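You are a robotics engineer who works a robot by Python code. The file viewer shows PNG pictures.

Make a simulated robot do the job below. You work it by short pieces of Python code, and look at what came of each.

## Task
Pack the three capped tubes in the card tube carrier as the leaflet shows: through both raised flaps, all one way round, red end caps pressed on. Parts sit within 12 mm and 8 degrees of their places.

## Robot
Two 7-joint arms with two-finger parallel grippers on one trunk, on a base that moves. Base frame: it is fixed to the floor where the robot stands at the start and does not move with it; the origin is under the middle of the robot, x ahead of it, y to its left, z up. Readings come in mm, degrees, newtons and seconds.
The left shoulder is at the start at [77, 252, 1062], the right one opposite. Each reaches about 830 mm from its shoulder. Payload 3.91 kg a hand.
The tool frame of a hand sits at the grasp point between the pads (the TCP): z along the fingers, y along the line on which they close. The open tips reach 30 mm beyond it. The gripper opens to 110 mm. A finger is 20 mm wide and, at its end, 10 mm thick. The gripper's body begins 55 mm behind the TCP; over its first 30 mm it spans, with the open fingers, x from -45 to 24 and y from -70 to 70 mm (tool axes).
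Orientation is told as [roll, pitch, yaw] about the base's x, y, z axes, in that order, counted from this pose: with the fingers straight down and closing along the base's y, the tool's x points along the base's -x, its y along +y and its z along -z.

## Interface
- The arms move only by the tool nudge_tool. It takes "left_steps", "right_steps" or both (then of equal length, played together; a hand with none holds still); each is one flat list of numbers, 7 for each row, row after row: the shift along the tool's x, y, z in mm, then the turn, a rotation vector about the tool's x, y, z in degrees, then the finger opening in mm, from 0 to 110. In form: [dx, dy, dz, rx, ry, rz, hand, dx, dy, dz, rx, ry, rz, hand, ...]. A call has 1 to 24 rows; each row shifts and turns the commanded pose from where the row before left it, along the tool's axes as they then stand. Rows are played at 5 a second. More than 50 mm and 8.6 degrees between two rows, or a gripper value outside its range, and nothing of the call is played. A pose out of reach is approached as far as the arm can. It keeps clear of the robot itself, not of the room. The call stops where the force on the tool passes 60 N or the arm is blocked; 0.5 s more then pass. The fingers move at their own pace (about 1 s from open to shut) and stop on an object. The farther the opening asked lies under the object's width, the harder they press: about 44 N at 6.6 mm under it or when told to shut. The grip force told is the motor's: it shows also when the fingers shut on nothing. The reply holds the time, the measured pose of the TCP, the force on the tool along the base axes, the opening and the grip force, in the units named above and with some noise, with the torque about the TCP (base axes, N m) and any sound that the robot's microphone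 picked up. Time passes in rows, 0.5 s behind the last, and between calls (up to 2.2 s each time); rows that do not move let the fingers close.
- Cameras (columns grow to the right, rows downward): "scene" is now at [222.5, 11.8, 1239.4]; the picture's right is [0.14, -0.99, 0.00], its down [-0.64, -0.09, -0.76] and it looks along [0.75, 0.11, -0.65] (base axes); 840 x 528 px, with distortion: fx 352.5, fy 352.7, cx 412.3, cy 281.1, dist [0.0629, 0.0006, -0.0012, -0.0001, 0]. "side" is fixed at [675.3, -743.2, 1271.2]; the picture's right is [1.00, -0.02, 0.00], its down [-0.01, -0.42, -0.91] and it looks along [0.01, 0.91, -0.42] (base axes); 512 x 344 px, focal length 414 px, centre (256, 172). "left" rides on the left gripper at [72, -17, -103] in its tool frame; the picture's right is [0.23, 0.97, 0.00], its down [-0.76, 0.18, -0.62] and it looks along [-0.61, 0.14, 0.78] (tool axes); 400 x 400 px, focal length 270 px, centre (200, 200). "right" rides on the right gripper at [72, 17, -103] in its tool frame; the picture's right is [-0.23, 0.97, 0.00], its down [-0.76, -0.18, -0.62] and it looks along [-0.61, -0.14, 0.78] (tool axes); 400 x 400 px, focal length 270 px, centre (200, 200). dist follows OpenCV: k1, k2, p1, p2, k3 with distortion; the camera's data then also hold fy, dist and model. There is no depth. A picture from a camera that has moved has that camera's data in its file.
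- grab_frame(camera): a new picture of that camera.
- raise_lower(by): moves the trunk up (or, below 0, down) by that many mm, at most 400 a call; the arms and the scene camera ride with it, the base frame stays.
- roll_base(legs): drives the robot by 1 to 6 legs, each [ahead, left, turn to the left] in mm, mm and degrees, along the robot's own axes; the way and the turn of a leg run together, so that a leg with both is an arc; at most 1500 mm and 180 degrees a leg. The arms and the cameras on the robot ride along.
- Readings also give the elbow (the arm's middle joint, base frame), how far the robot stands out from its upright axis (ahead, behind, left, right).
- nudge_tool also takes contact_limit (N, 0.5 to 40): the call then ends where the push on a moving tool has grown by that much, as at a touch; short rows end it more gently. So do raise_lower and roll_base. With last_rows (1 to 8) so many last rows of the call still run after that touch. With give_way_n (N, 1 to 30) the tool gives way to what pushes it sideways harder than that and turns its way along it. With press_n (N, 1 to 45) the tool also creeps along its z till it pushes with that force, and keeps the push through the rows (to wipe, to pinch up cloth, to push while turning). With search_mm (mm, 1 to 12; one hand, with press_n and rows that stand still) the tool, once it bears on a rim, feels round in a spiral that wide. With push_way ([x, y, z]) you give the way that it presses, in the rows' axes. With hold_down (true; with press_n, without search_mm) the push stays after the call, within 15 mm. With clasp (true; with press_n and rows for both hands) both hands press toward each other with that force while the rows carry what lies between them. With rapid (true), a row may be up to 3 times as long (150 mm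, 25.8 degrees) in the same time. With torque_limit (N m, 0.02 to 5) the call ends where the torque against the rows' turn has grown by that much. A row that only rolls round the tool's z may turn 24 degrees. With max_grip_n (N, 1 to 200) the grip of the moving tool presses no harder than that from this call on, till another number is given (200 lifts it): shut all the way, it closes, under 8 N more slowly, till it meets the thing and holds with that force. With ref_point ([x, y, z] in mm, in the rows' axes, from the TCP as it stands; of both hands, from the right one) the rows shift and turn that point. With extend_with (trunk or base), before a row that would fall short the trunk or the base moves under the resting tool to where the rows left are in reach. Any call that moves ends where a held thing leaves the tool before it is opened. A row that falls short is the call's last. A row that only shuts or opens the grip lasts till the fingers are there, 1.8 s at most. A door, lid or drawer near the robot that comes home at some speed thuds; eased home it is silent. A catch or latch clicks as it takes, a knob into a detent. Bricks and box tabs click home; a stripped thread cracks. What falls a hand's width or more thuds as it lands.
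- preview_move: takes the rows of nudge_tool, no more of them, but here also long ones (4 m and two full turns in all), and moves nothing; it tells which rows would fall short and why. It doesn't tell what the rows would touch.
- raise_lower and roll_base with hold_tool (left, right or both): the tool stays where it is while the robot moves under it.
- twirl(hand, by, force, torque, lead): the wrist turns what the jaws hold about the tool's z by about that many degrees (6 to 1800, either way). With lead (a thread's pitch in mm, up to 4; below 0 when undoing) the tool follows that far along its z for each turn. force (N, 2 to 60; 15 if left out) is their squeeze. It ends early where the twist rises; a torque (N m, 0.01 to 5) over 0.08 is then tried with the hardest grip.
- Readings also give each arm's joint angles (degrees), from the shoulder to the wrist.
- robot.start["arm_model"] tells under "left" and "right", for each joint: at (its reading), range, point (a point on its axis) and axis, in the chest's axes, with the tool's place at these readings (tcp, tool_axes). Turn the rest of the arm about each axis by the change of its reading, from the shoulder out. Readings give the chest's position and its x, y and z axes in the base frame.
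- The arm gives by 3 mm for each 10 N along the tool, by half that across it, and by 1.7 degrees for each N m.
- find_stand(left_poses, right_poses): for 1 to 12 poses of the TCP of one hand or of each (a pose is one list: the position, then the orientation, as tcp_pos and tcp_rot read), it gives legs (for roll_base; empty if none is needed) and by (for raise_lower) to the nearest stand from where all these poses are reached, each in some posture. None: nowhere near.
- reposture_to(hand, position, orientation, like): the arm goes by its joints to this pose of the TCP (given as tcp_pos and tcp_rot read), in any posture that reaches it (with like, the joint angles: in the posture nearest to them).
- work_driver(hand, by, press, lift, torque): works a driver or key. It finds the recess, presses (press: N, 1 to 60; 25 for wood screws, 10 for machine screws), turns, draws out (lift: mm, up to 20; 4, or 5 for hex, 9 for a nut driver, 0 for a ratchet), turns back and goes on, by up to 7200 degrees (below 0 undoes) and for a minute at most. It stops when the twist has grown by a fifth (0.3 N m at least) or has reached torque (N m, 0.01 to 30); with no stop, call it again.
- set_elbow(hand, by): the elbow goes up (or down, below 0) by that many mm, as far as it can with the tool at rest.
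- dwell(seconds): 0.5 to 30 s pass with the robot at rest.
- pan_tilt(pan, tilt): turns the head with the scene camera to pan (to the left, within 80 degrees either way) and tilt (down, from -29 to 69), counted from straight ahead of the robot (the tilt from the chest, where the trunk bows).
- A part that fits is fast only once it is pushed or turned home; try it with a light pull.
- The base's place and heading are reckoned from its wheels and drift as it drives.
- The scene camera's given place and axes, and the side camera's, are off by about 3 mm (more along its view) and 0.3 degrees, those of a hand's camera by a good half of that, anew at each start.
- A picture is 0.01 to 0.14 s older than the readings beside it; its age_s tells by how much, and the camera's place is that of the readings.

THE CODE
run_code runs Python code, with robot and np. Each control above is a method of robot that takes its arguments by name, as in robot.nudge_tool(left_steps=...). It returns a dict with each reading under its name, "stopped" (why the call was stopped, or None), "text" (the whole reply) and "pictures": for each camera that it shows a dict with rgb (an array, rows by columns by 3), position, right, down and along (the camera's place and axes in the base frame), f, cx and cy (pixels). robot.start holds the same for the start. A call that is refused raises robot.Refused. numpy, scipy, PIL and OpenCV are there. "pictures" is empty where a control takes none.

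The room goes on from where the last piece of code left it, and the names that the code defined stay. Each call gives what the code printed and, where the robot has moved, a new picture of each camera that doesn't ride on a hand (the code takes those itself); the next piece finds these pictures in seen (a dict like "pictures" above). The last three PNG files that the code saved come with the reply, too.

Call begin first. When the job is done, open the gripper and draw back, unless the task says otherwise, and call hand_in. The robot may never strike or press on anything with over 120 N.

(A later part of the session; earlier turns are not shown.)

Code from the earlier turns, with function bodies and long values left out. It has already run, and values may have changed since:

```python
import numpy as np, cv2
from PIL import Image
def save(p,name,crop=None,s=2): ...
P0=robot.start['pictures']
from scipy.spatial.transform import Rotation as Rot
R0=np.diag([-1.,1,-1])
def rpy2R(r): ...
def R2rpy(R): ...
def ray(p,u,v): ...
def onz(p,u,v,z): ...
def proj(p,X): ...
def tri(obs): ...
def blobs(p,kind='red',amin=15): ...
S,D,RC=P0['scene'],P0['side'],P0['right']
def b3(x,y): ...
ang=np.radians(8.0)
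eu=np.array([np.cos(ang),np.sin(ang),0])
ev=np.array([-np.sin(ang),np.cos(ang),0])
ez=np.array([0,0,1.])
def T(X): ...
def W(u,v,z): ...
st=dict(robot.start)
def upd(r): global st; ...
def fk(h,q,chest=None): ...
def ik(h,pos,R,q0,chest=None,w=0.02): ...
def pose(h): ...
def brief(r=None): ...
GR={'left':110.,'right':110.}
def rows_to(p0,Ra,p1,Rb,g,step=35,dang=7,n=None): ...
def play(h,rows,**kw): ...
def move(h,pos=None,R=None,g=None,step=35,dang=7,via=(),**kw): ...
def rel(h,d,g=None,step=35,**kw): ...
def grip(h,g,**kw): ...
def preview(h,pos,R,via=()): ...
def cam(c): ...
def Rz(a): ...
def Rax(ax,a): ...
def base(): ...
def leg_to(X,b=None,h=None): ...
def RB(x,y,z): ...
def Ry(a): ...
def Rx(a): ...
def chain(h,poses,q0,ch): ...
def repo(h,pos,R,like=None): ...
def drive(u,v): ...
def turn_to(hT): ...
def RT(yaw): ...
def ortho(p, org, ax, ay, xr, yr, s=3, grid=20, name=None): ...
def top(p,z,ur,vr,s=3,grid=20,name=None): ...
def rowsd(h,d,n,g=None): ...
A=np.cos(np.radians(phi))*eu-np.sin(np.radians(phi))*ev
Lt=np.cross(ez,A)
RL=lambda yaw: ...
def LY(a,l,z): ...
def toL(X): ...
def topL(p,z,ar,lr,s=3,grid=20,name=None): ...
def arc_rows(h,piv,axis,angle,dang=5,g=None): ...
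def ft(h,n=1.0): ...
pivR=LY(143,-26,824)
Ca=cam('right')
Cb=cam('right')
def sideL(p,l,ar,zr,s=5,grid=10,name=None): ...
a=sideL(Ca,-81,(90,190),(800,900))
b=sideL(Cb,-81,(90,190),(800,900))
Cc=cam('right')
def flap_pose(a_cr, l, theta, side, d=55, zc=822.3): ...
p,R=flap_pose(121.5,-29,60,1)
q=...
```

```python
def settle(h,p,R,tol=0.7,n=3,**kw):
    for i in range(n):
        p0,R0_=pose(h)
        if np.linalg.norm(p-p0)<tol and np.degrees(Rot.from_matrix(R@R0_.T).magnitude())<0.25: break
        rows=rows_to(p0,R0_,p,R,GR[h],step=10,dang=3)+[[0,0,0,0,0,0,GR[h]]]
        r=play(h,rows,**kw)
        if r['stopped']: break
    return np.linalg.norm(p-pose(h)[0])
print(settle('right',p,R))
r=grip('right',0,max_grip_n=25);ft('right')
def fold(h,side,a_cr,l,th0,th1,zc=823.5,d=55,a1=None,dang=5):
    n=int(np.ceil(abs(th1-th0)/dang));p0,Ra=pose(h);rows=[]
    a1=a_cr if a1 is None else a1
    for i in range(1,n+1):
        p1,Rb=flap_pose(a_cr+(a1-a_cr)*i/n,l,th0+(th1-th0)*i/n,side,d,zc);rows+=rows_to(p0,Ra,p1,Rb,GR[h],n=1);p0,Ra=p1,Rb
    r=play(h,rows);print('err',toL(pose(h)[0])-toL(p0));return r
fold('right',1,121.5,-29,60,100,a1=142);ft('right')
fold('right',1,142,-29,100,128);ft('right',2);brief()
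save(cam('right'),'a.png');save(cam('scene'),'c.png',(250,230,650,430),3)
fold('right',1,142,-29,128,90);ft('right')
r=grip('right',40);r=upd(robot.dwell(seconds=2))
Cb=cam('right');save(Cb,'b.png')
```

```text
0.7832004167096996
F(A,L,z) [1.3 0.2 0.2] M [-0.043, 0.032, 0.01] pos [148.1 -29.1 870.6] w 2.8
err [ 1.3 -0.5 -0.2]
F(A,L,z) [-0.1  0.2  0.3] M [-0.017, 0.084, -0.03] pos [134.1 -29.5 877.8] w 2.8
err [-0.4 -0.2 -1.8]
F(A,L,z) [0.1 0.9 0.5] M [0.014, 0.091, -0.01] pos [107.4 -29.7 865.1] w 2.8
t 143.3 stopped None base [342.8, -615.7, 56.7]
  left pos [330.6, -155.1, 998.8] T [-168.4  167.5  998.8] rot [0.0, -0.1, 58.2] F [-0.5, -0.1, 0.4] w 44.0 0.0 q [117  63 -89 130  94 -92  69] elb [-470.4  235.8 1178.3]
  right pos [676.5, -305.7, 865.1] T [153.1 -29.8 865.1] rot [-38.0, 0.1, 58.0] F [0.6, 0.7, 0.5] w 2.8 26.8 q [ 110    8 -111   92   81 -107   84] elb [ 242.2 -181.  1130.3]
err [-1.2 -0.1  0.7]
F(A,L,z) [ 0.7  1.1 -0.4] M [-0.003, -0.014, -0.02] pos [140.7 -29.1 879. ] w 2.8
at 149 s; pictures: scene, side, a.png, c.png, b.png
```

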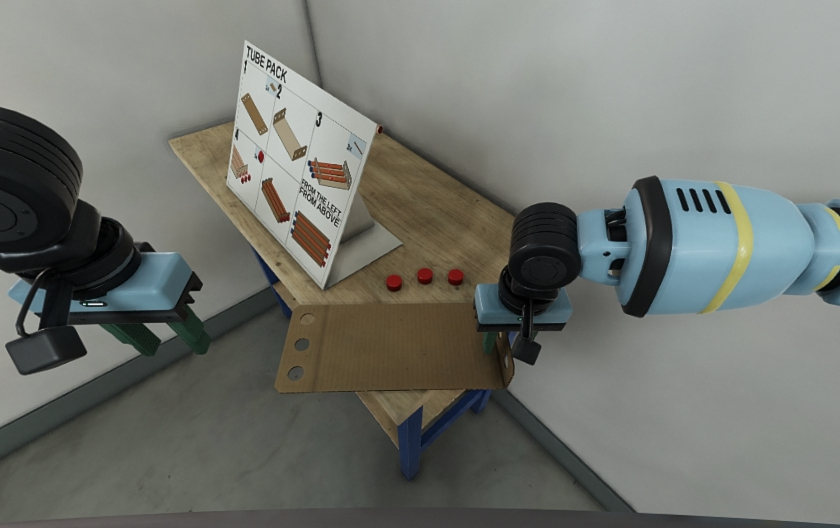

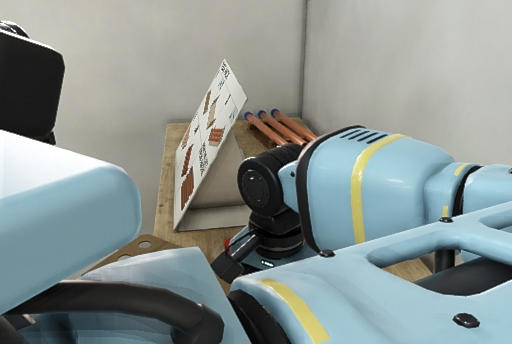

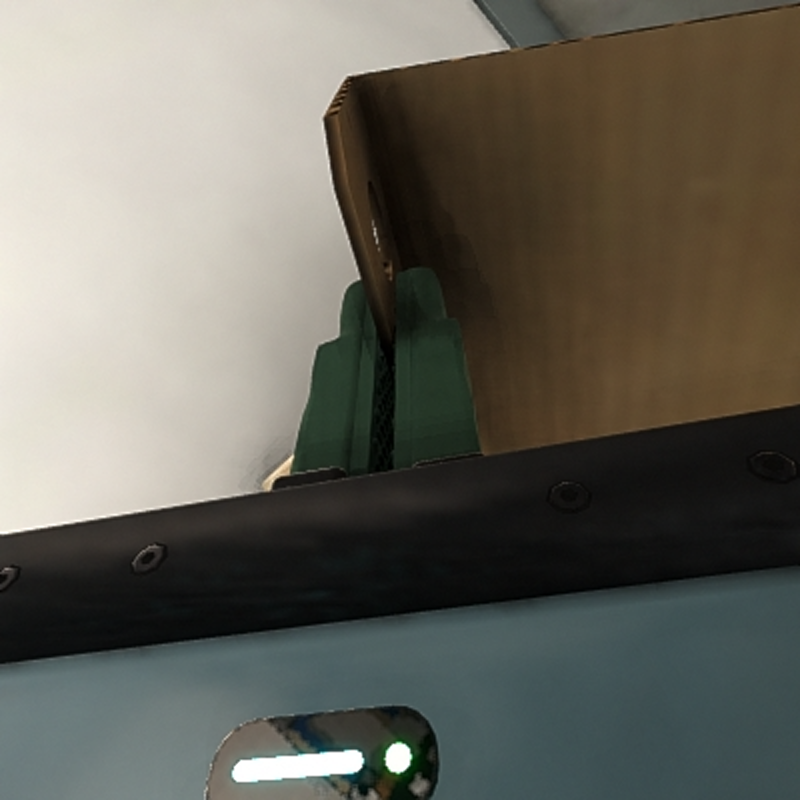

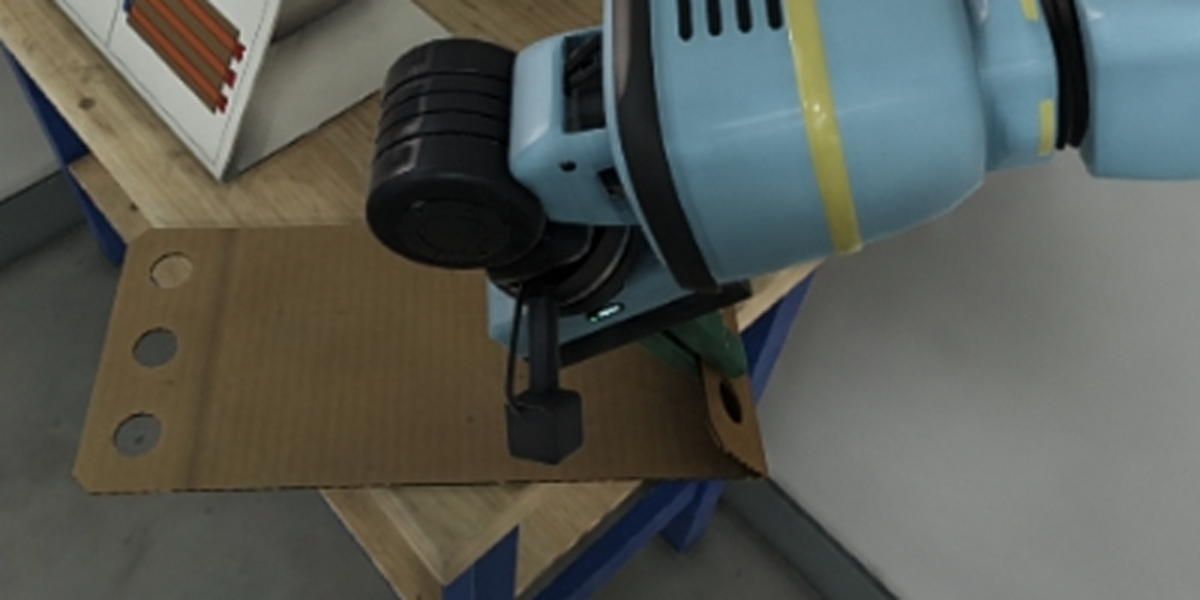

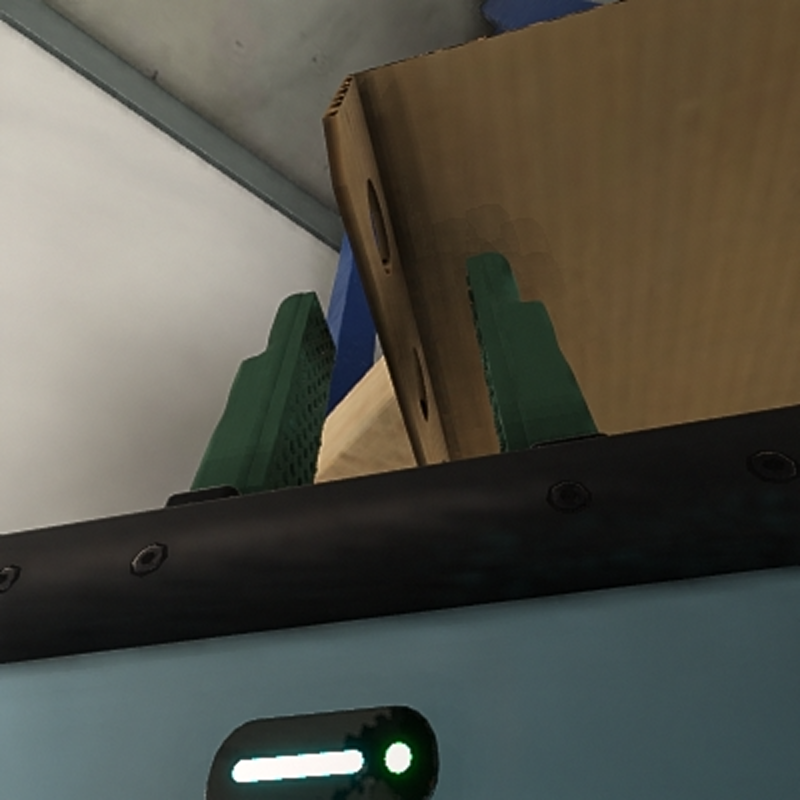

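```python
r=rel('right',[0,0,70]);r=move('right',LY(260,-60,980),RL(0))
r=move('left',LY(-185,10,930),RL(0),g=90);brief()
L1=cam('left');save(L1,'a.png');topL(L1,823.5,(-240,-80),(-100,100),4,10,name='b.png');
```

```text
t 152.6 stopped None base [342.8, -615.6, 56.7]
  left pos [448.8, -118.1, 929.1] T [-46.2 187.7 929.1] rot [0.3, 0.1, 57.9] F [0.2, 0.2, -0.2] w 90.7 0.0 q [109  42 -92 107  85 -86  67] elb [-346.3  249.7 1142.1]
  right pos [791.5, -411.7, 979.9] T [ 252.3 -150.7  979.9] rot [0.3, 0.1, 57.9] F [0.4, 0.4, -0.5] w 39.7 0.0 q [118  59 -94 122  92 -88  62] elb [ 336.9 -447.6 1178.9]
at 153 s; pictures: scene, side, a.png, b.png
```

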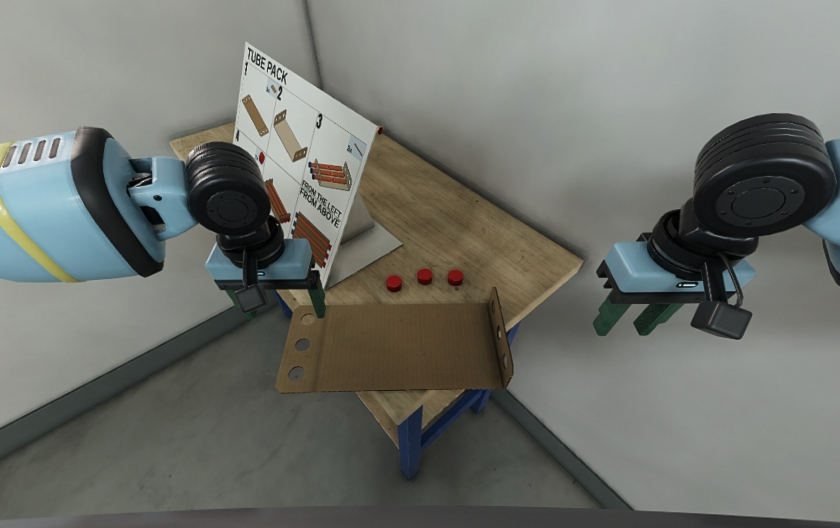

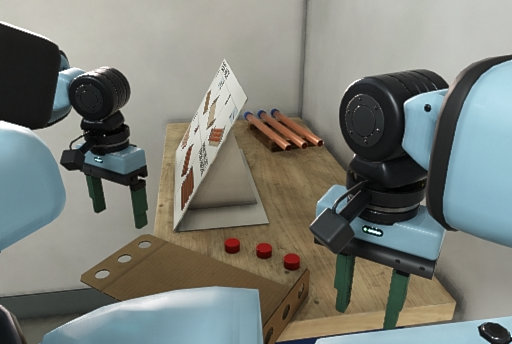

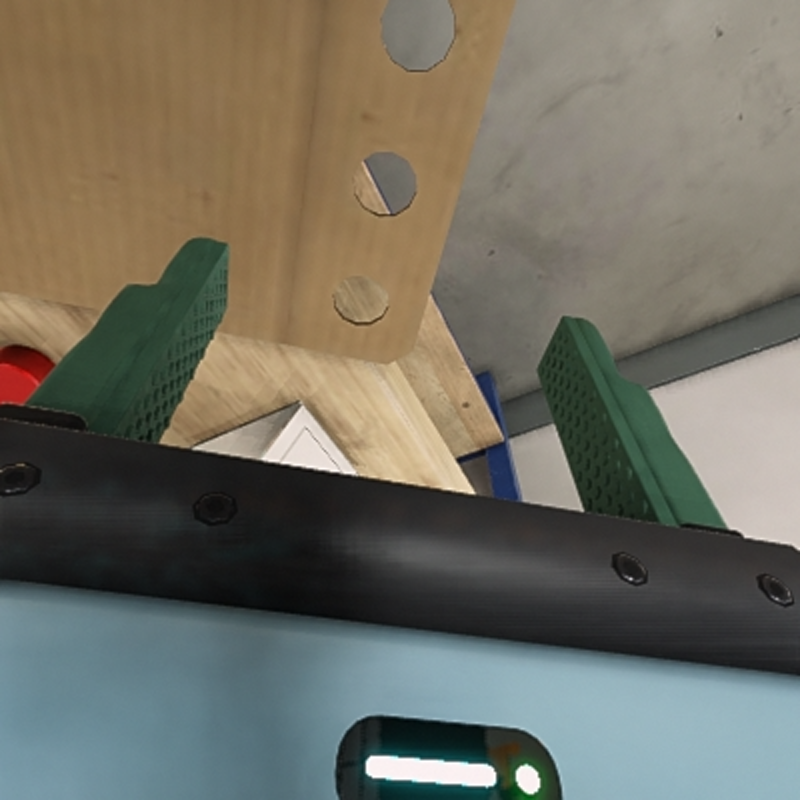

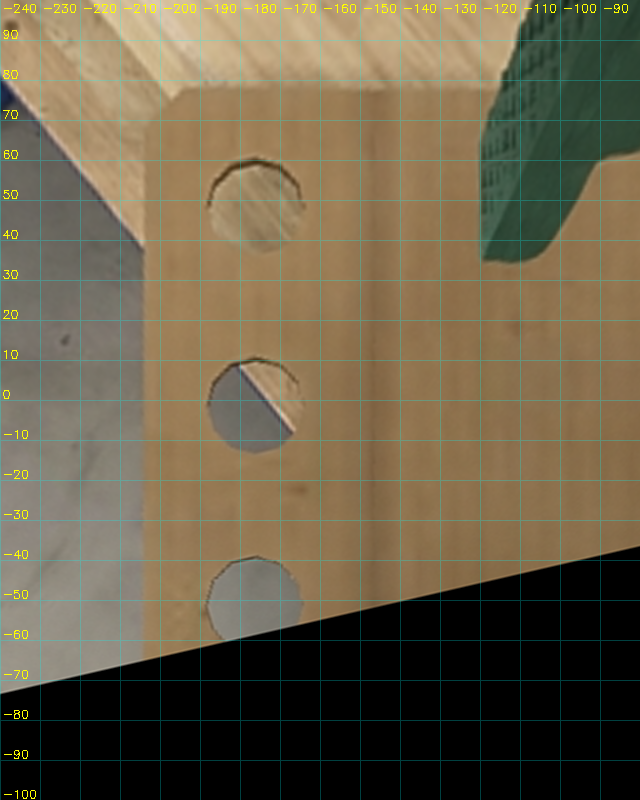

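```python
p,R=flap_pose(-146,-26,0,-1)
via=[(LY(-265,-26,900),RL(0)),(LY(-265,-26,860),R)]
print(preview('left',p,R,via=via))
r=move('left',p-55*A,R,g=40,via=via);brief()
print(settle('left',p-45*A,R))
r=move('left',p,R,step=6,g=24,contact_limit=4);print(settle('left',p,R));brief()
save(cam('left'),'a.png')
```

```text
every row is in reach
t 156.9 stopped None base [342.8, -615.7, 56.7]
  left pos [370.4, -109.0, 823.5] T [-122.6  207.6  823.5] rot [-90.2, 0.1, 57.7] F [-0.3, 0.7, 1.0] w 41.3 0.1 q [ 49  51 -51  74 156 -75 -26] elb [-480.9  162.5  966.5]
  right pos [791.4, -411.7, 979.9] T [ 252.2 -150.7  979.9] rot [0.3, 0.1, 57.9] F [-0.4, -0.3, -0.2] w 39.7 0.0 q [120  59 -96 122  92 -88  62] elb [ 340.7 -449.4 1180.1]
1.904356853800244
1.6356236896285443
t 164.0 stopped None base [342.8, -615.7, 56.7]
  left pos [416.9, -140.7, 821.8] T [-81.  169.8 821.8] rot [-89.8, 0.0, 58.1] F [0.1, 0.4, 0.8] w 23.9 0.1 q [ 41  43 -37  80 142 -70 -17] elb [-466.1  131.1  925. ]
  right pos [791.4, -411.7, 979.9] T [ 252.2 -150.7  979.9] rot [0.3, 0.1, 57.9] F [0.6, 0.0, 0.5] w 39.7 0.0 q [120  59 -96 122  92 -88  62] elb [ 340.7 -449.4 1180.1]
at 164 s; pictures: scene, side, a.png
```

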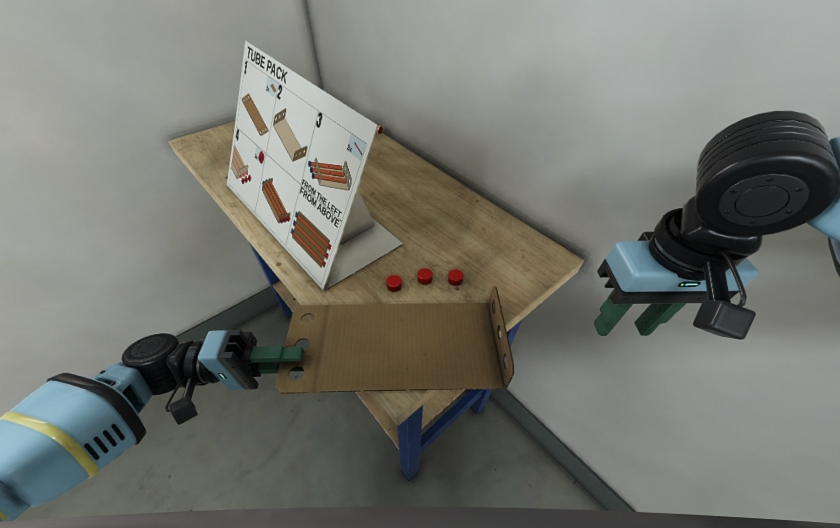

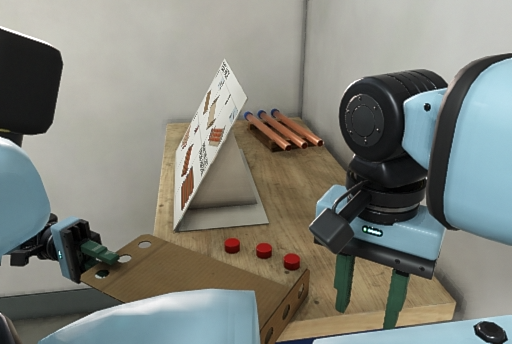

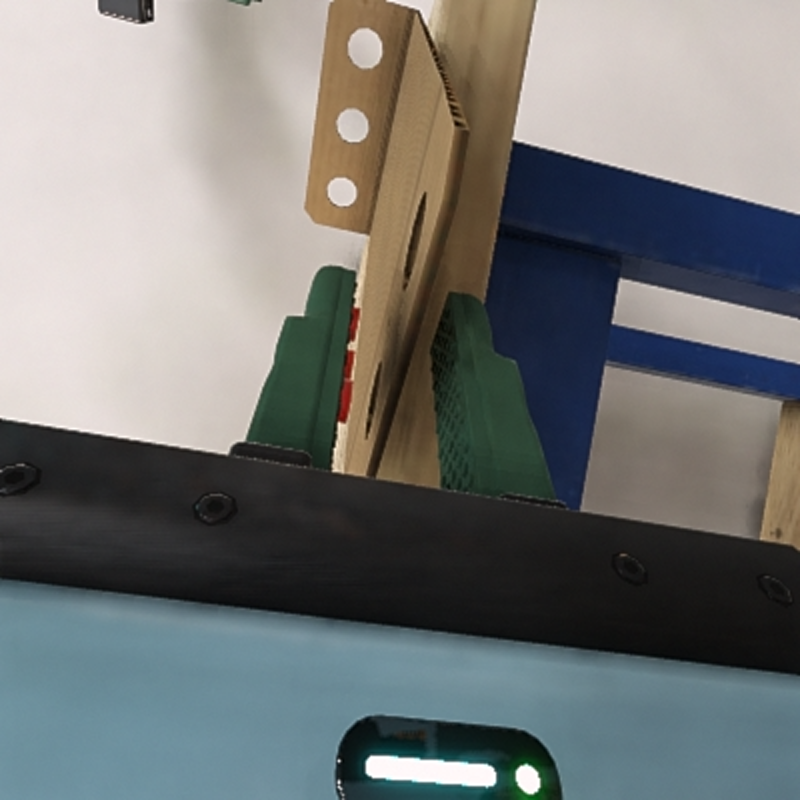

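```python
r=grip('left',0,max_grip_n=25);ft('left')
fold('left',-1,-146,-26,0,60);ft('left')
fold('left',-1,-146,-26,60,100);ft('left');brief()
fold('left',-1,-146,-26,100,128);ft('left',2);brief()
save(cam('scene'),'c.png',(250,230,650,430),3)
fold('left',-1,-146,-26,128,90);ft('left')
save(cam('left'),'a.png')
r=grip('left',40);r=upd(robot.dwell(seconds=2))
save(cam('left'),'b.png')
```

```text
F(A,L,z) [ 0.2  0.  -1. ] M [0.019, -0.012, 0.03] pos [-200.2  -27.4  821.8] w 2.7
err [-0.1  1.6  0.8]
F(A,L,z) [-1.   0.1  0.6] M [0.045, -0.09, 0.01] pos [-173.8  -24.3  871.9] w 2.7
err [ 3.2 -0.9 -0.1]
F(A,L,z) [ 0.8 -0.2  0.3] M [0.031, -0.087, -0.01] pos [-133.8  -27.   877.6] w 2.7
t 173.0 stopped None base [342.8, -615.7, 56.7]
  left pos [473.4, -175.6, 877.6] T [-29.9 127.3 877.6] rot [9.9, -0.3, 57.7] F [0.6, -0.6, 0.3] w 2.7 26.8 q [  93   30  -82  108   69 -103   77] elb [-291.2  223.8 1055.4]
  right pos [791.4, -411.8, 979.9] T [ 252.2 -150.8  979.9] rot [0.3, 0.1, 57.9] F [0.4, -0.2, -0.6] w 39.7 0.0 q [120  60 -96 122  92 -88  62] elb [ 340.7 -449.4 1180.1]
err [-2.  -0.8  0.5]
F(A,L,z) [-0.8 -0.4  0.5] M [0.075, -0.083, 0.03] pos [-114.1  -26.8  867.3] w 2.7
t 176.6 stopped None base [342.8, -615.7, 56.7]
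  left pos [490.2, -185.9, 867.3] T [-14.7 114.8 867.3] rot [38.1, 0.3, 57.8] F [-0.9, 0.1, 0.5] w 2.7 26.9 q [ 111    9 -112   92   84 -106   86] elb [-171.5  180.9 1136.1]
  right pos [791.5, -411.9, 980.2] T [ 252.2 -150.9  980.2] rot [0.3, 0.1, 57.9] F [0.0, 0.5, -0.5] w 39.7 0.1 q [120  60 -96 122  92 -88  62] elb [ 340.7 -449.4 1180.1]
err [-0.7 -0.7  0.4]
F(A,L,z) [-0.4  0.5 -0.1] M [-0.012, -0.019, -0.02] pos [-146.9  -26.5  879.1] w 2.7
at 182 s; pictures: scene, side, c.png, a.png, b.png
```

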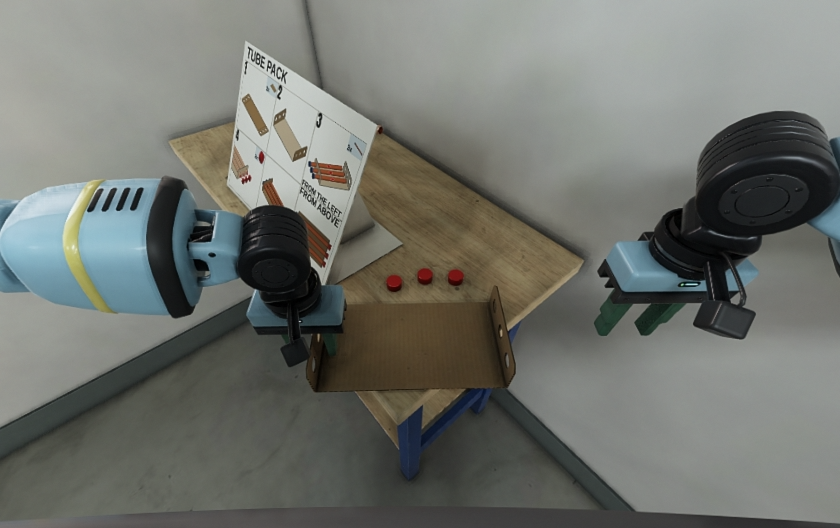

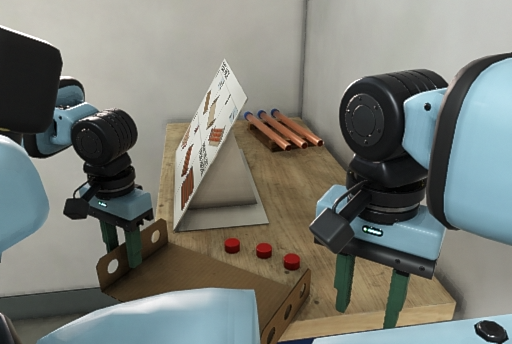

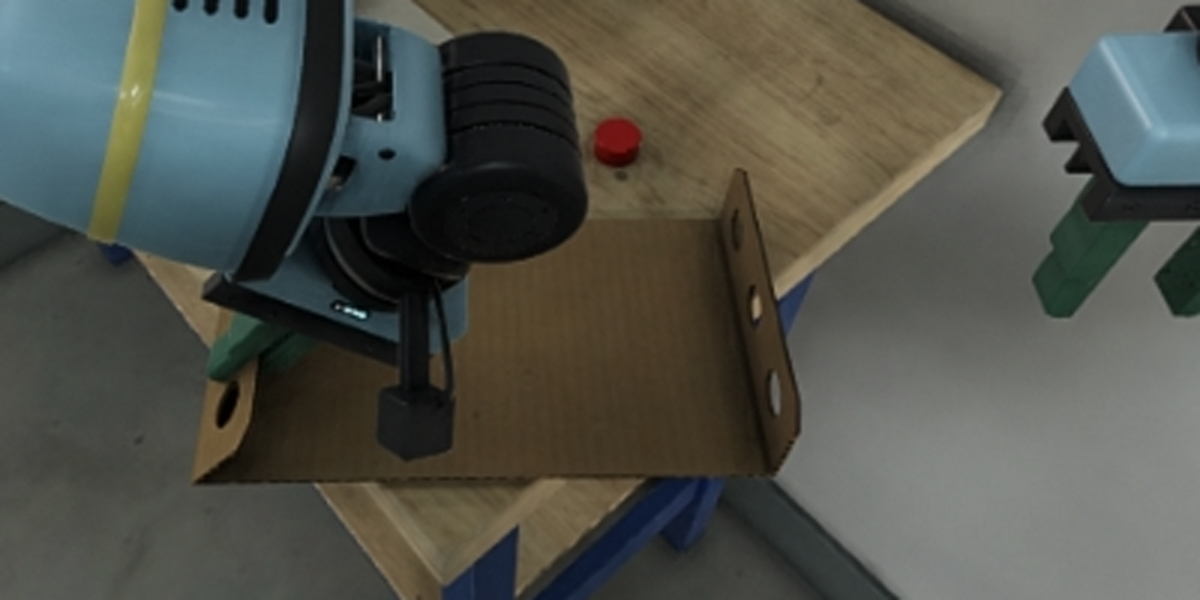

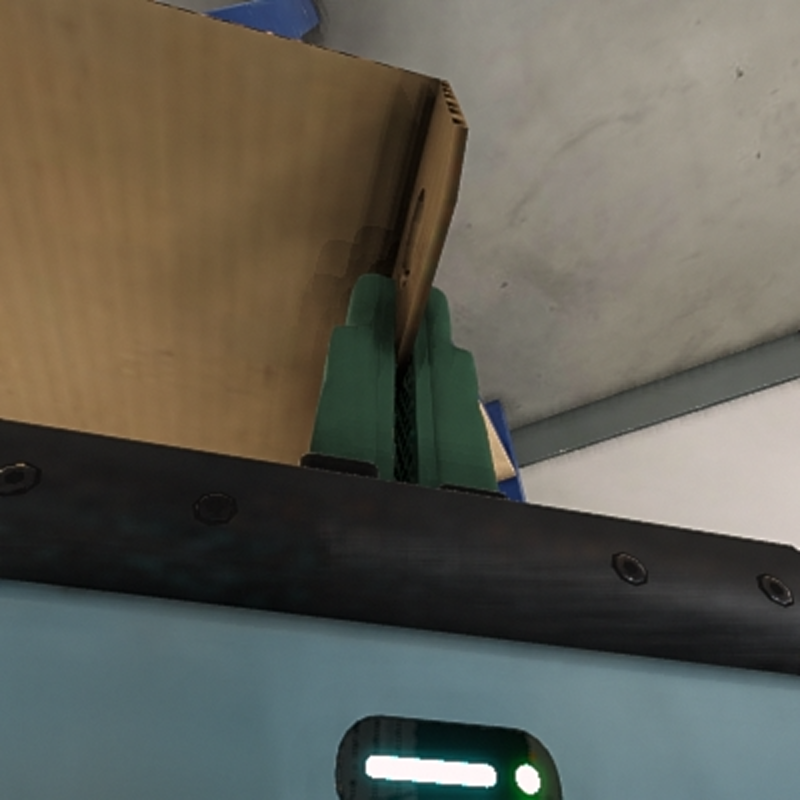

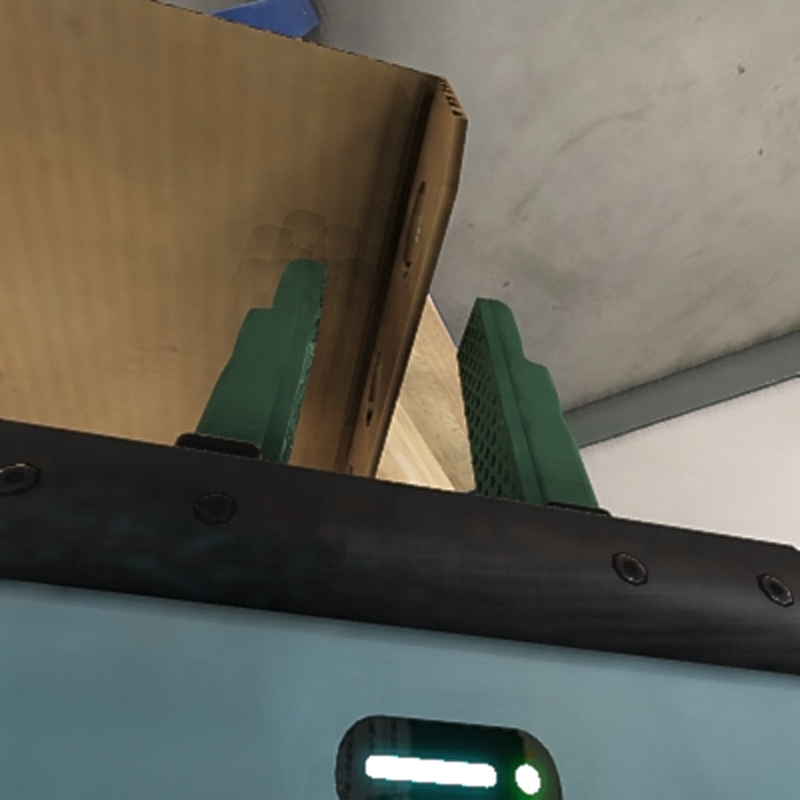

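```python
r=rel('left',[0,0,80])
S=cam('scene');SW0=S
def RBo(yaw=0): return Rz(base()[1]+yaw)@R0
r=move('left',RB(340,280,1030),RBo(0));r=move('right',RB(340,-270,1030),RBo(0));brief()
SW0=cam('scene');save(SW0,'a.png',(250,230,650,430),3)
WORK=(T(base()[0]).copy(),base()[1]-np.degrees(ang));print(WORK)
for f in (lambda:drive(-290,-300),lambda:turn_to(0),lambda:drive(-360,-120),lambda:drive(-420,400)):
    r=f()
    if r['stopped']: break
r=upd(robot.pan_tilt(pan=25,tilt=38));brief()
```

```text
t 186.1 stopped None base [342.8, -615.7, 56.7]
  left pos [299.1, -178.5, 1028.4] T [-202.9  148.7 1028.4] rot [-0.1, 0.3, 57.0] F [-0.2, 0.1, -0.2] w 40.0 0.1 q [126  69 -92 137 100 -93  68] elb [-502.7  223.5 1195.7]
  right pos [754.6, -480.1, 1030.2] T [ 206.2 -213.3 1030.2] rot [-0.3, -0.1, 57.2] F [-0.1, 0.2, 0.2] w 39.7 0.1 q [124  67 -90 137 100 -94  70] elb [ 330.7 -494.6 1199.7]
(array([-220.5, -290.3,    0. ]), np.float64(48.7))
base T [-287.5 -301.5    0. ] head 49.1 None
base T [-292.6 -302.8    0. ] head -0.7999999999999998 None
base T [-356.2 -121.4    0. ] head -0.7000000000000002 None
base T [-417.5  386.6    0. ] head -1.2999999999999998 None
t 198.8 stopped None base [53.6, 27.2, 6.7]
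  left pos [363.2, 345.0, 1028.1] T [ -66.6  658.2 1028.1] rot [0.0, 0.2, 7.0] F [-0.4, -0.5, 0.0] w 40.0 0.0 q [126  69 -92 137 100 -93  68] elb [-197.7  935.2 1200.3]
  right pos [426.2, -196.4, 1030.3] T [ -79.5  113.3 1030.3] rot [-0.3, 0.1, 7.1] F [0.9, -1.0, -0.3] w 39.7 0.1 q [124  67 -90 137 100 -94  70] elb [-216.8 -164.  1198.6]
at 199 s; pictures: scene, side, a.png
```

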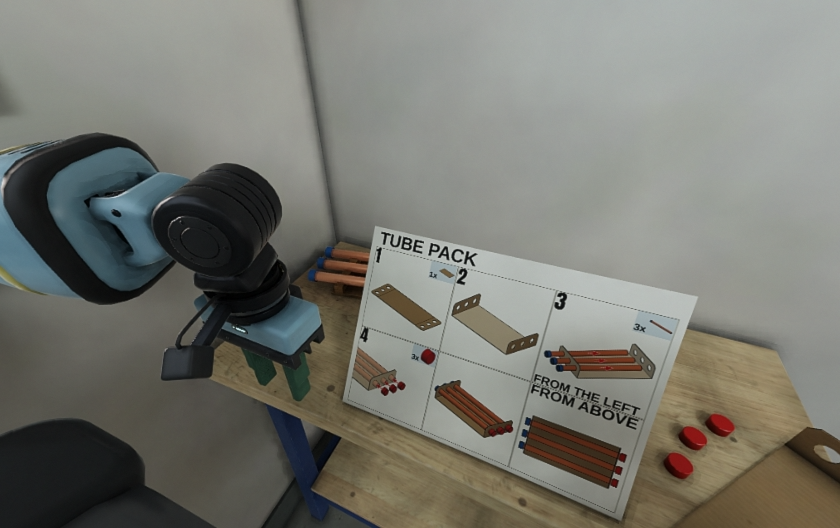

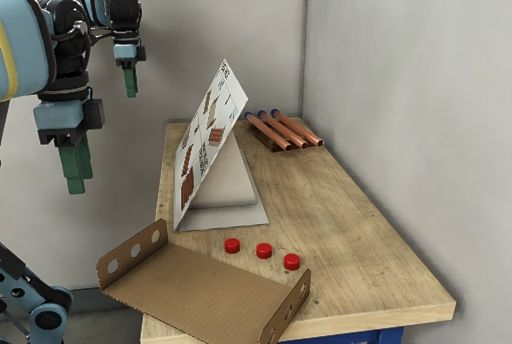

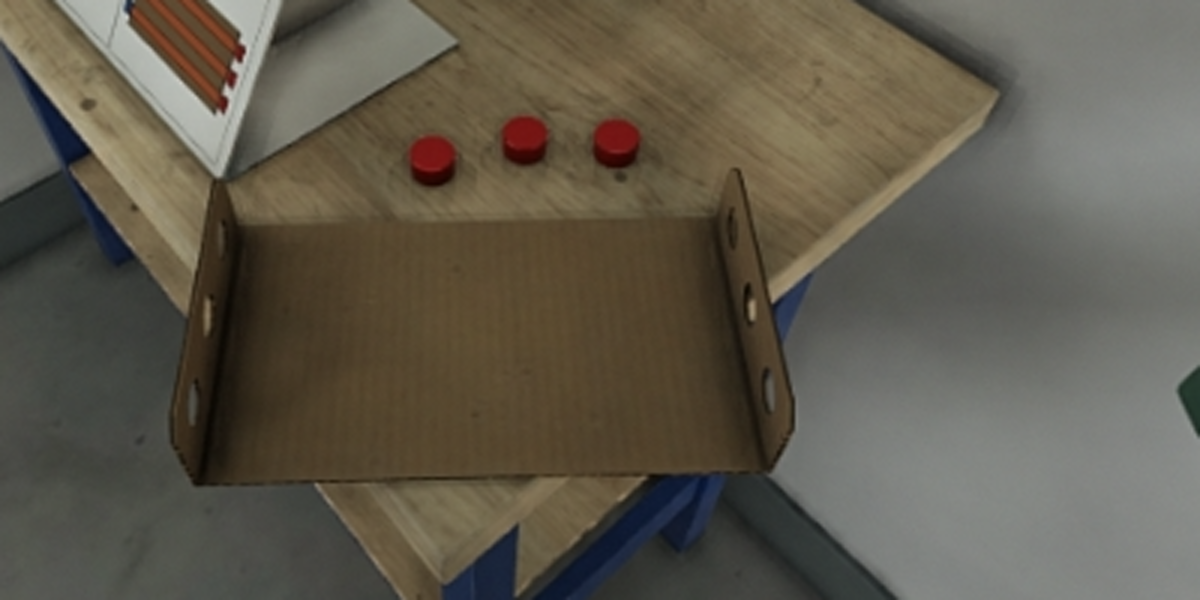

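```python
S=seen['scene']
def onu(p,x,y,u):
    o,d=ray(p,x,y);t=(u-T(o)[0])/(d@eu);return o+d*t
print('corner',T(onu(S,297,0,488)),T(onu(S,330,200,488)))
print('foot',T(onz(P0['left'],487/2,0,0)),T(onz(P0['left'],465/2,150/2,0)))
print('side',[T(onu(D,*b3(x,y),490)) for x,y in [(525,0),(516,225)]])
print(st['stands out'])
save(S,'a.png',(270,200,420,320),7)
```

```text
corner [ 488.   981.9 1346.4] [488.  982.5 940. ]
foot [-103.3  972.7    0. ] [141.8 974.6   0. ]
side [array([ 490. ,  992.2, 1086.5]), array([490. , 984.5, 818.8])]
[391.0, 280.0, 614.0, 608.0]
at 199 s; pictures: a.png
```

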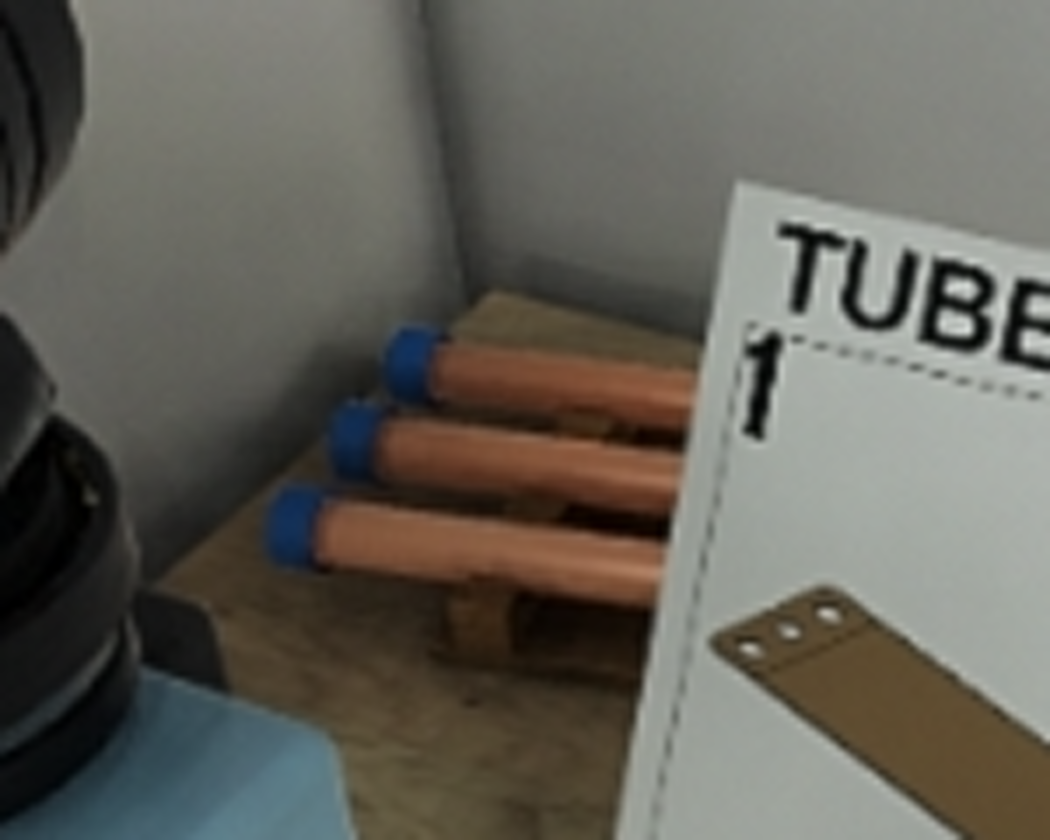

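```python
print(st['text'].split('\n')[-3:])
r=drive(-420,290);brief()
for c,s in blobs(S,'blue',amin=25):
    if s[1]<300: print(c,s,T(onz(S,*c,860)))
for c,s in blobs(D,'blue',amin=10):
    if s[1]<200 and s[0]>200: print(c,s)
```

```text
['chest axes: [[0.9095, 0.1069, -0.4016], [-0.1167, 0.9932, 0.0], [0.3989, 0.0469, 0.9158]]', 'head pan, tilt: [25.0, 37.9]', 'stops so far: 1']
base T [-416.6  292.6    0. ] head -1.5999999999999996 None
t 200.1 stopped None base [67.4, -65.8, 6.4]
  left pos [375.9, 247.6, 1029.2] T [ -67.5  560.  1029.2] rot [0.2, 0.2, 6.8] F [-0.5, 0.0, -0.2] w 40.0 0.1 q [126  69 -92 137 100 -93  68] elb [-200.7  836.5 1194.6]
  right pos [435.8, -293.7, 1028.9] T [ -83.5   15.6 1028.9] rot [-0.1, 0.1, 7.1] F [0.3, -0.2, -0.7] w 39.7 0.1 q [124  67 -90 137 100 -94  70] elb [-219.7 -257.  1195. ]
[327.8 251. ] [325 247   7   9  53] [373.8 926.3 860. ]
[319.8 261.5] [317 257   7  10  53] [326.1 917.  860. ]
[311.2 274.5] [308 269   8  12  68] [274.  903.9 860. ]
at 200 s; pictures: scene, side
```

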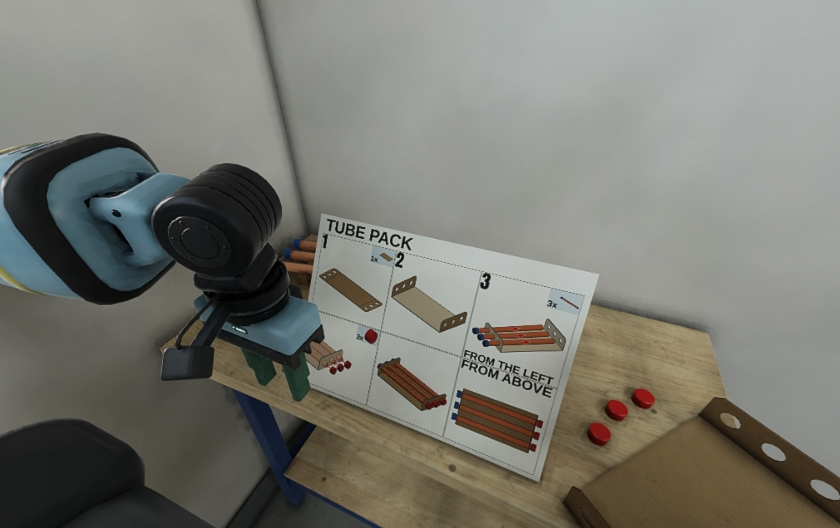

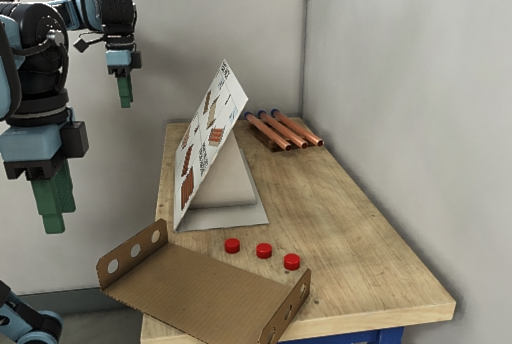

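```python
def Rtube(yaw,tilt):
    R=RT(yaw);ax=R[:,0];return Rax(ax,tilt)@R
print(Rtube(102.3,25)[:,2]@eu,Rtube(102.3,25)[:,0]@ev)
r=move('left',W(0,740,1130),Rtube(80,15),g=50);brief()
r=drive(-305,345);brief()
```

```text
0.4129173023092743 -0.9770455744352639
t 203.0 stopped None base [67.3, -65.4, 6.4]
  left pos [417.4, 438.0, 1129.2] T [   0.1  742.8 1129.2] rot [-15.0, 0.0, 88.2] F [0.7, -0.1, 0.2] w 49.9 0.0 q [130  87 -80 114  97 -99 110] elb [-303.7  872.8 1189.4]
  right pos [436.0, -293.5, 1030.6] T [ -83.3   15.8 1030.6] rot [-0.3, 0.2, 7.0] F [0.0, -0.1, -0.8] w 39.7 0.0 q [124  67 -90 137 100 -94  70] elb [-220.5 -259.4 1198.3]
base T [-310.5  346.5    0. ] head -1.2000000000000002 None
t 204.8 stopped None base [165.0, 2.4, 6.8]
  left pos [518.3, 504.9, 1129.3] T [ 109.3  795.  1129.3] rot [-15.2, -0.1, 88.0] F [0.1, 0.0, 0.6] w 49.9 0.0 q [130  87 -80 115  97 -99 110] elb [-191.9  923.3 1186.9]
  right pos [537.7, -225.9, 1030.8] T [  26.8   68.6 1030.8] rot [-0.3, 0.1, 7.0] F [-0.8, -0.3, -0.7] w 39.7 0.0 q [124  67 -90 137 100 -94  70] elb [-107.7 -207.  1197.4]
at 205 s; pictures: scene, side
```

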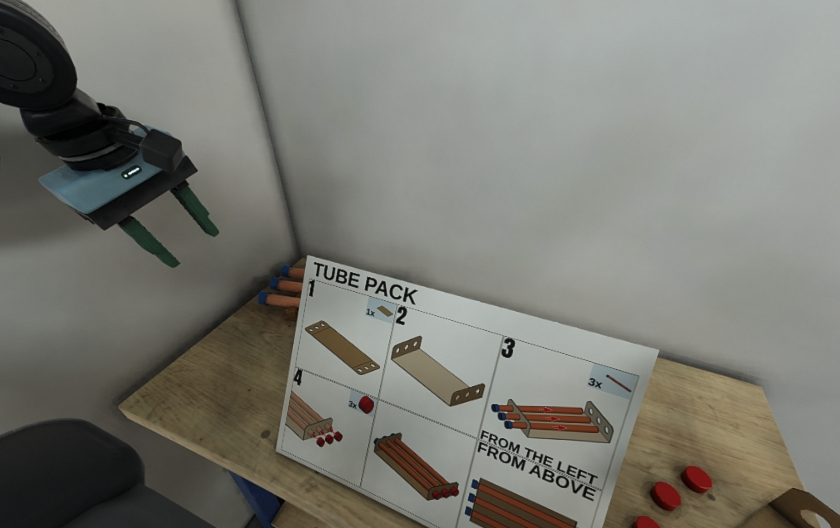

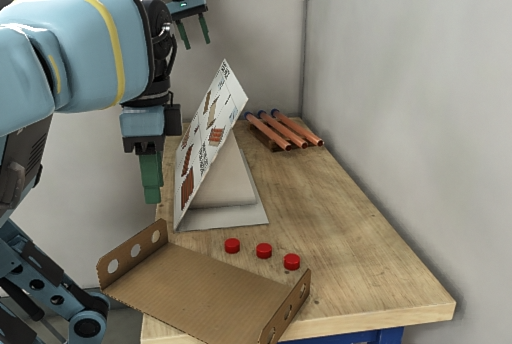

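```python
r=upd(robot.set_elbow(hand='left',by=120));brief()
def gmove(h,pos,R=None,seg=50,vmax=900,**kw):
    p0,Ra=pose(h);R=Ra if R is None else R;rv=Rot.from_matrix(Ra.T@R).as_rotvec()
    n=max(1,int(np.ceil(max(np.linalg.norm(pos-p0)/seg,np.degrees(np.linalg.norm(rv))/15))))
    for i in range(1,n+1):
        r=move(h,p0+(pos-p0)*i/n,Ra@Rot.from_rotvec(rv*i/n).as_matrix(),**kw)
        e=T(st['left_elbow'])
        if r['stopped']: return False
        if e[1]>vmax: print('ELBOW',e);return False
    return True
if T(st['left_elbow'])[1]<905:
    ok=gmove('left',W(250,815,1000),Rtube(102.3,22),vmax=905);brief()
    K1=cam('left');save(K1,'a.png');top(K1,860,(220,440),(700,960),3.5,name='b.png')
```

```text
t 206.0 stopped None base [165.3, 2.5, 6.8]
  left pos [519.4, 505.3, 1130.3] T [ 110.4  795.2 1130.3] rot [-15.1, -0.1, 88.0] F [-0.3, 0.2, -0.4] w 49.9 0.0 q [130  87 -81 115  96 -98 110] elb [-193.1  926.8 1189.1]
  right pos [537.6, -225.7, 1030.0] T [  26.7   68.8 1030. ] rot [-0.3, 0.2, 7.0] F [0.0, -0.1, 0.3] w 39.7 0.1 q [124  67 -91 137  99 -93  70] elb [-109.9 -203.7 1201.9]
at 206 s; pictures: scene, side
```

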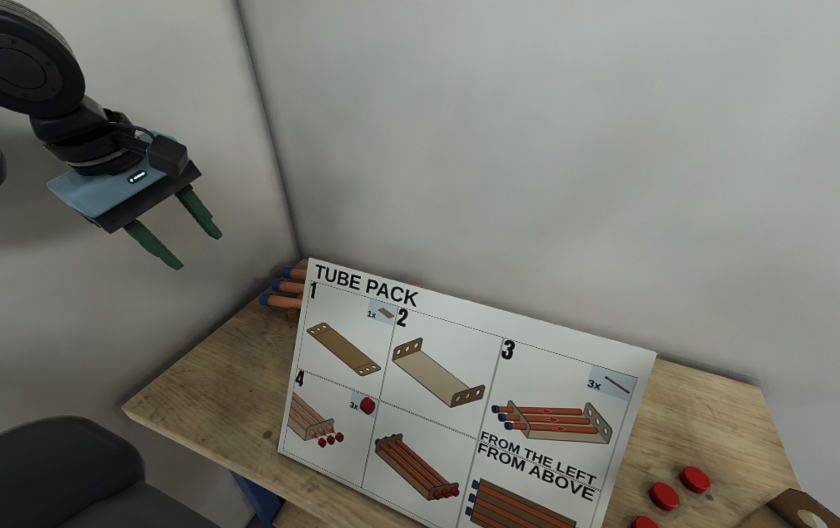

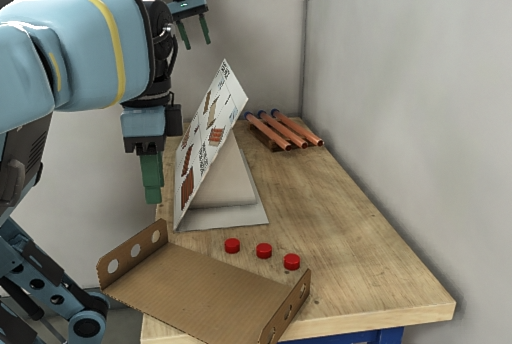

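```python
print(st['text'].split('\n')[-5:], st['stands out'])
r=drive(-310,275);brief();print(st['stands out'])
q=np.array(st['left_joint angles'])
for u,v,z in [(110,725,1130),(170,760,1100),(250,815,1000),(285,855,880)]:
    q,e=ik('left',W(u,v,z),Rtube(102.3,22),q);pts=fk('left',q)[2];print(q.round(),round(e,1),T(pts[3]),T(pts[5]))
```

```text
['stands out: [448.0, 280.0, 648.0, 608.0]', 'chest position: [204.7, 6.4, 1179.5]', 'chest axes: [[0.9134, 0.1057, -0.393], [-0.115, 0.9934, 0.0], [0.3904, 0.0452, 0.9195]]', 'head pan, tilt: [25.0, 37.9]', 'stops so far: 1'] [448.0, 280.0, 648.0, 608.0]
base T [-311.4  277.8    0. ] head -1.4000000000000004 None
t 207.9 stopped None base [173.7, -65.8, 6.6]
  left pos [528.6, 434.4, 1130.0] T [ 109.7  723.7 1130. ] rot [-15.1, -0.1, 88.0] F [0.7, 0.8, -0.4] w 49.9 0.0 q [130  87 -81 115  96 -98 110] elb [-193.4  852.8 1191.8]
  right pos [548.7, -297.7, 1029.9] T [  27.7   -4.1 1029.9] rot [-0.3, 0.2, 7.0] F [0.2, -0.6, -0.5] w 39.7 0.0 q [124  67 -91 137  99 -93  70] elb [-111.3 -281.5 1199.5]
[448.0, 280.0, 648.0, 608.0]
[130.  89. -81. 121.  88. -96. 135.] 0.0 [-203.6  855.9 1186.5] [  40.5  709.8 1306.2]
[125.  84. -85. 108.  83. -89. 127.] 0.0 [-175.5  851.  1187.7] [ 100.5  744.8 1276.2]
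[114.  75. -90.  87.  81. -71. 116.] 0.0 [-125.9  836.6 1173.2] [ 180.5  799.8 1176.2]
[101.  66. -93.  66.  85. -54. 106.] 0.0 [ -81.7  813.5 1135.2] [ 215.5  839.8 1056.2]
at 208 s; pictures: scene, side
```

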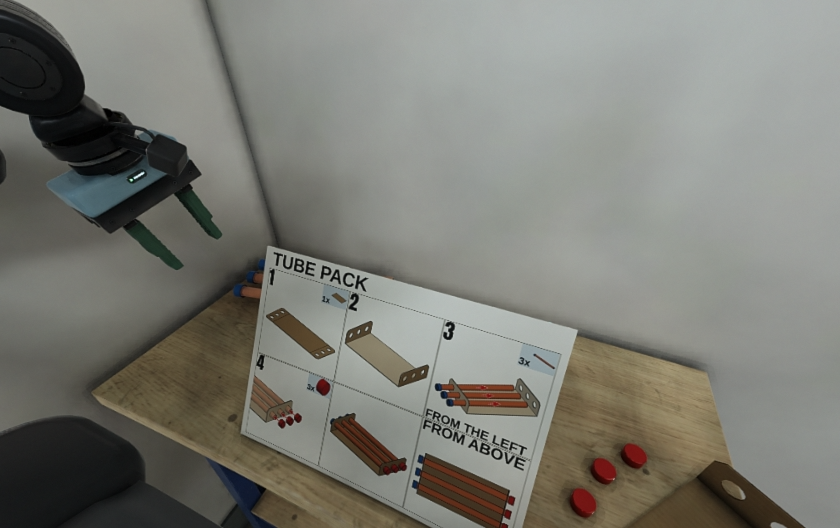

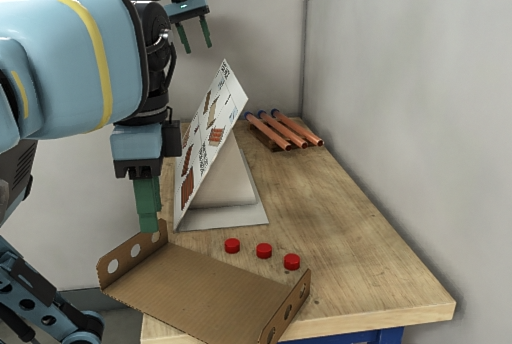

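```python
ok=gmove('left',W(180,810,1100),Rtube(102.3,22)) and gmove('left',W(270,835,980),Rtube(102.3,22));brief()
K1=cam('left');save(K1,'a.png');top(K1,860,(220,440),(700,960),3.5,name='b.png');
```

```text
t 213.9 stopped None base [173.8, -66.0, 6.6]
  left pos [671.6, 568.7, 980.4] T [270.  836.8 980.4] rot [-22.0, 0.4, 110.3] F [-0.3, 0.0, -0.4] w 49.9 0.3 q [111  72 -88  77  82 -68 110] elb [-108.1  829.8 1164.5]
  right pos [548.4, -296.6, 1030.6] T [  27.6   -2.9 1030.6] rot [-0.3, 0.1, 7.0] F [0.0, -0.2, -0.3] w 39.7 0.1 q [124  67 -90 137 100 -94  70] elb [-109.  -278.1 1197.9]
at 214 s; pictures: scene, side, a.png, b.png
```

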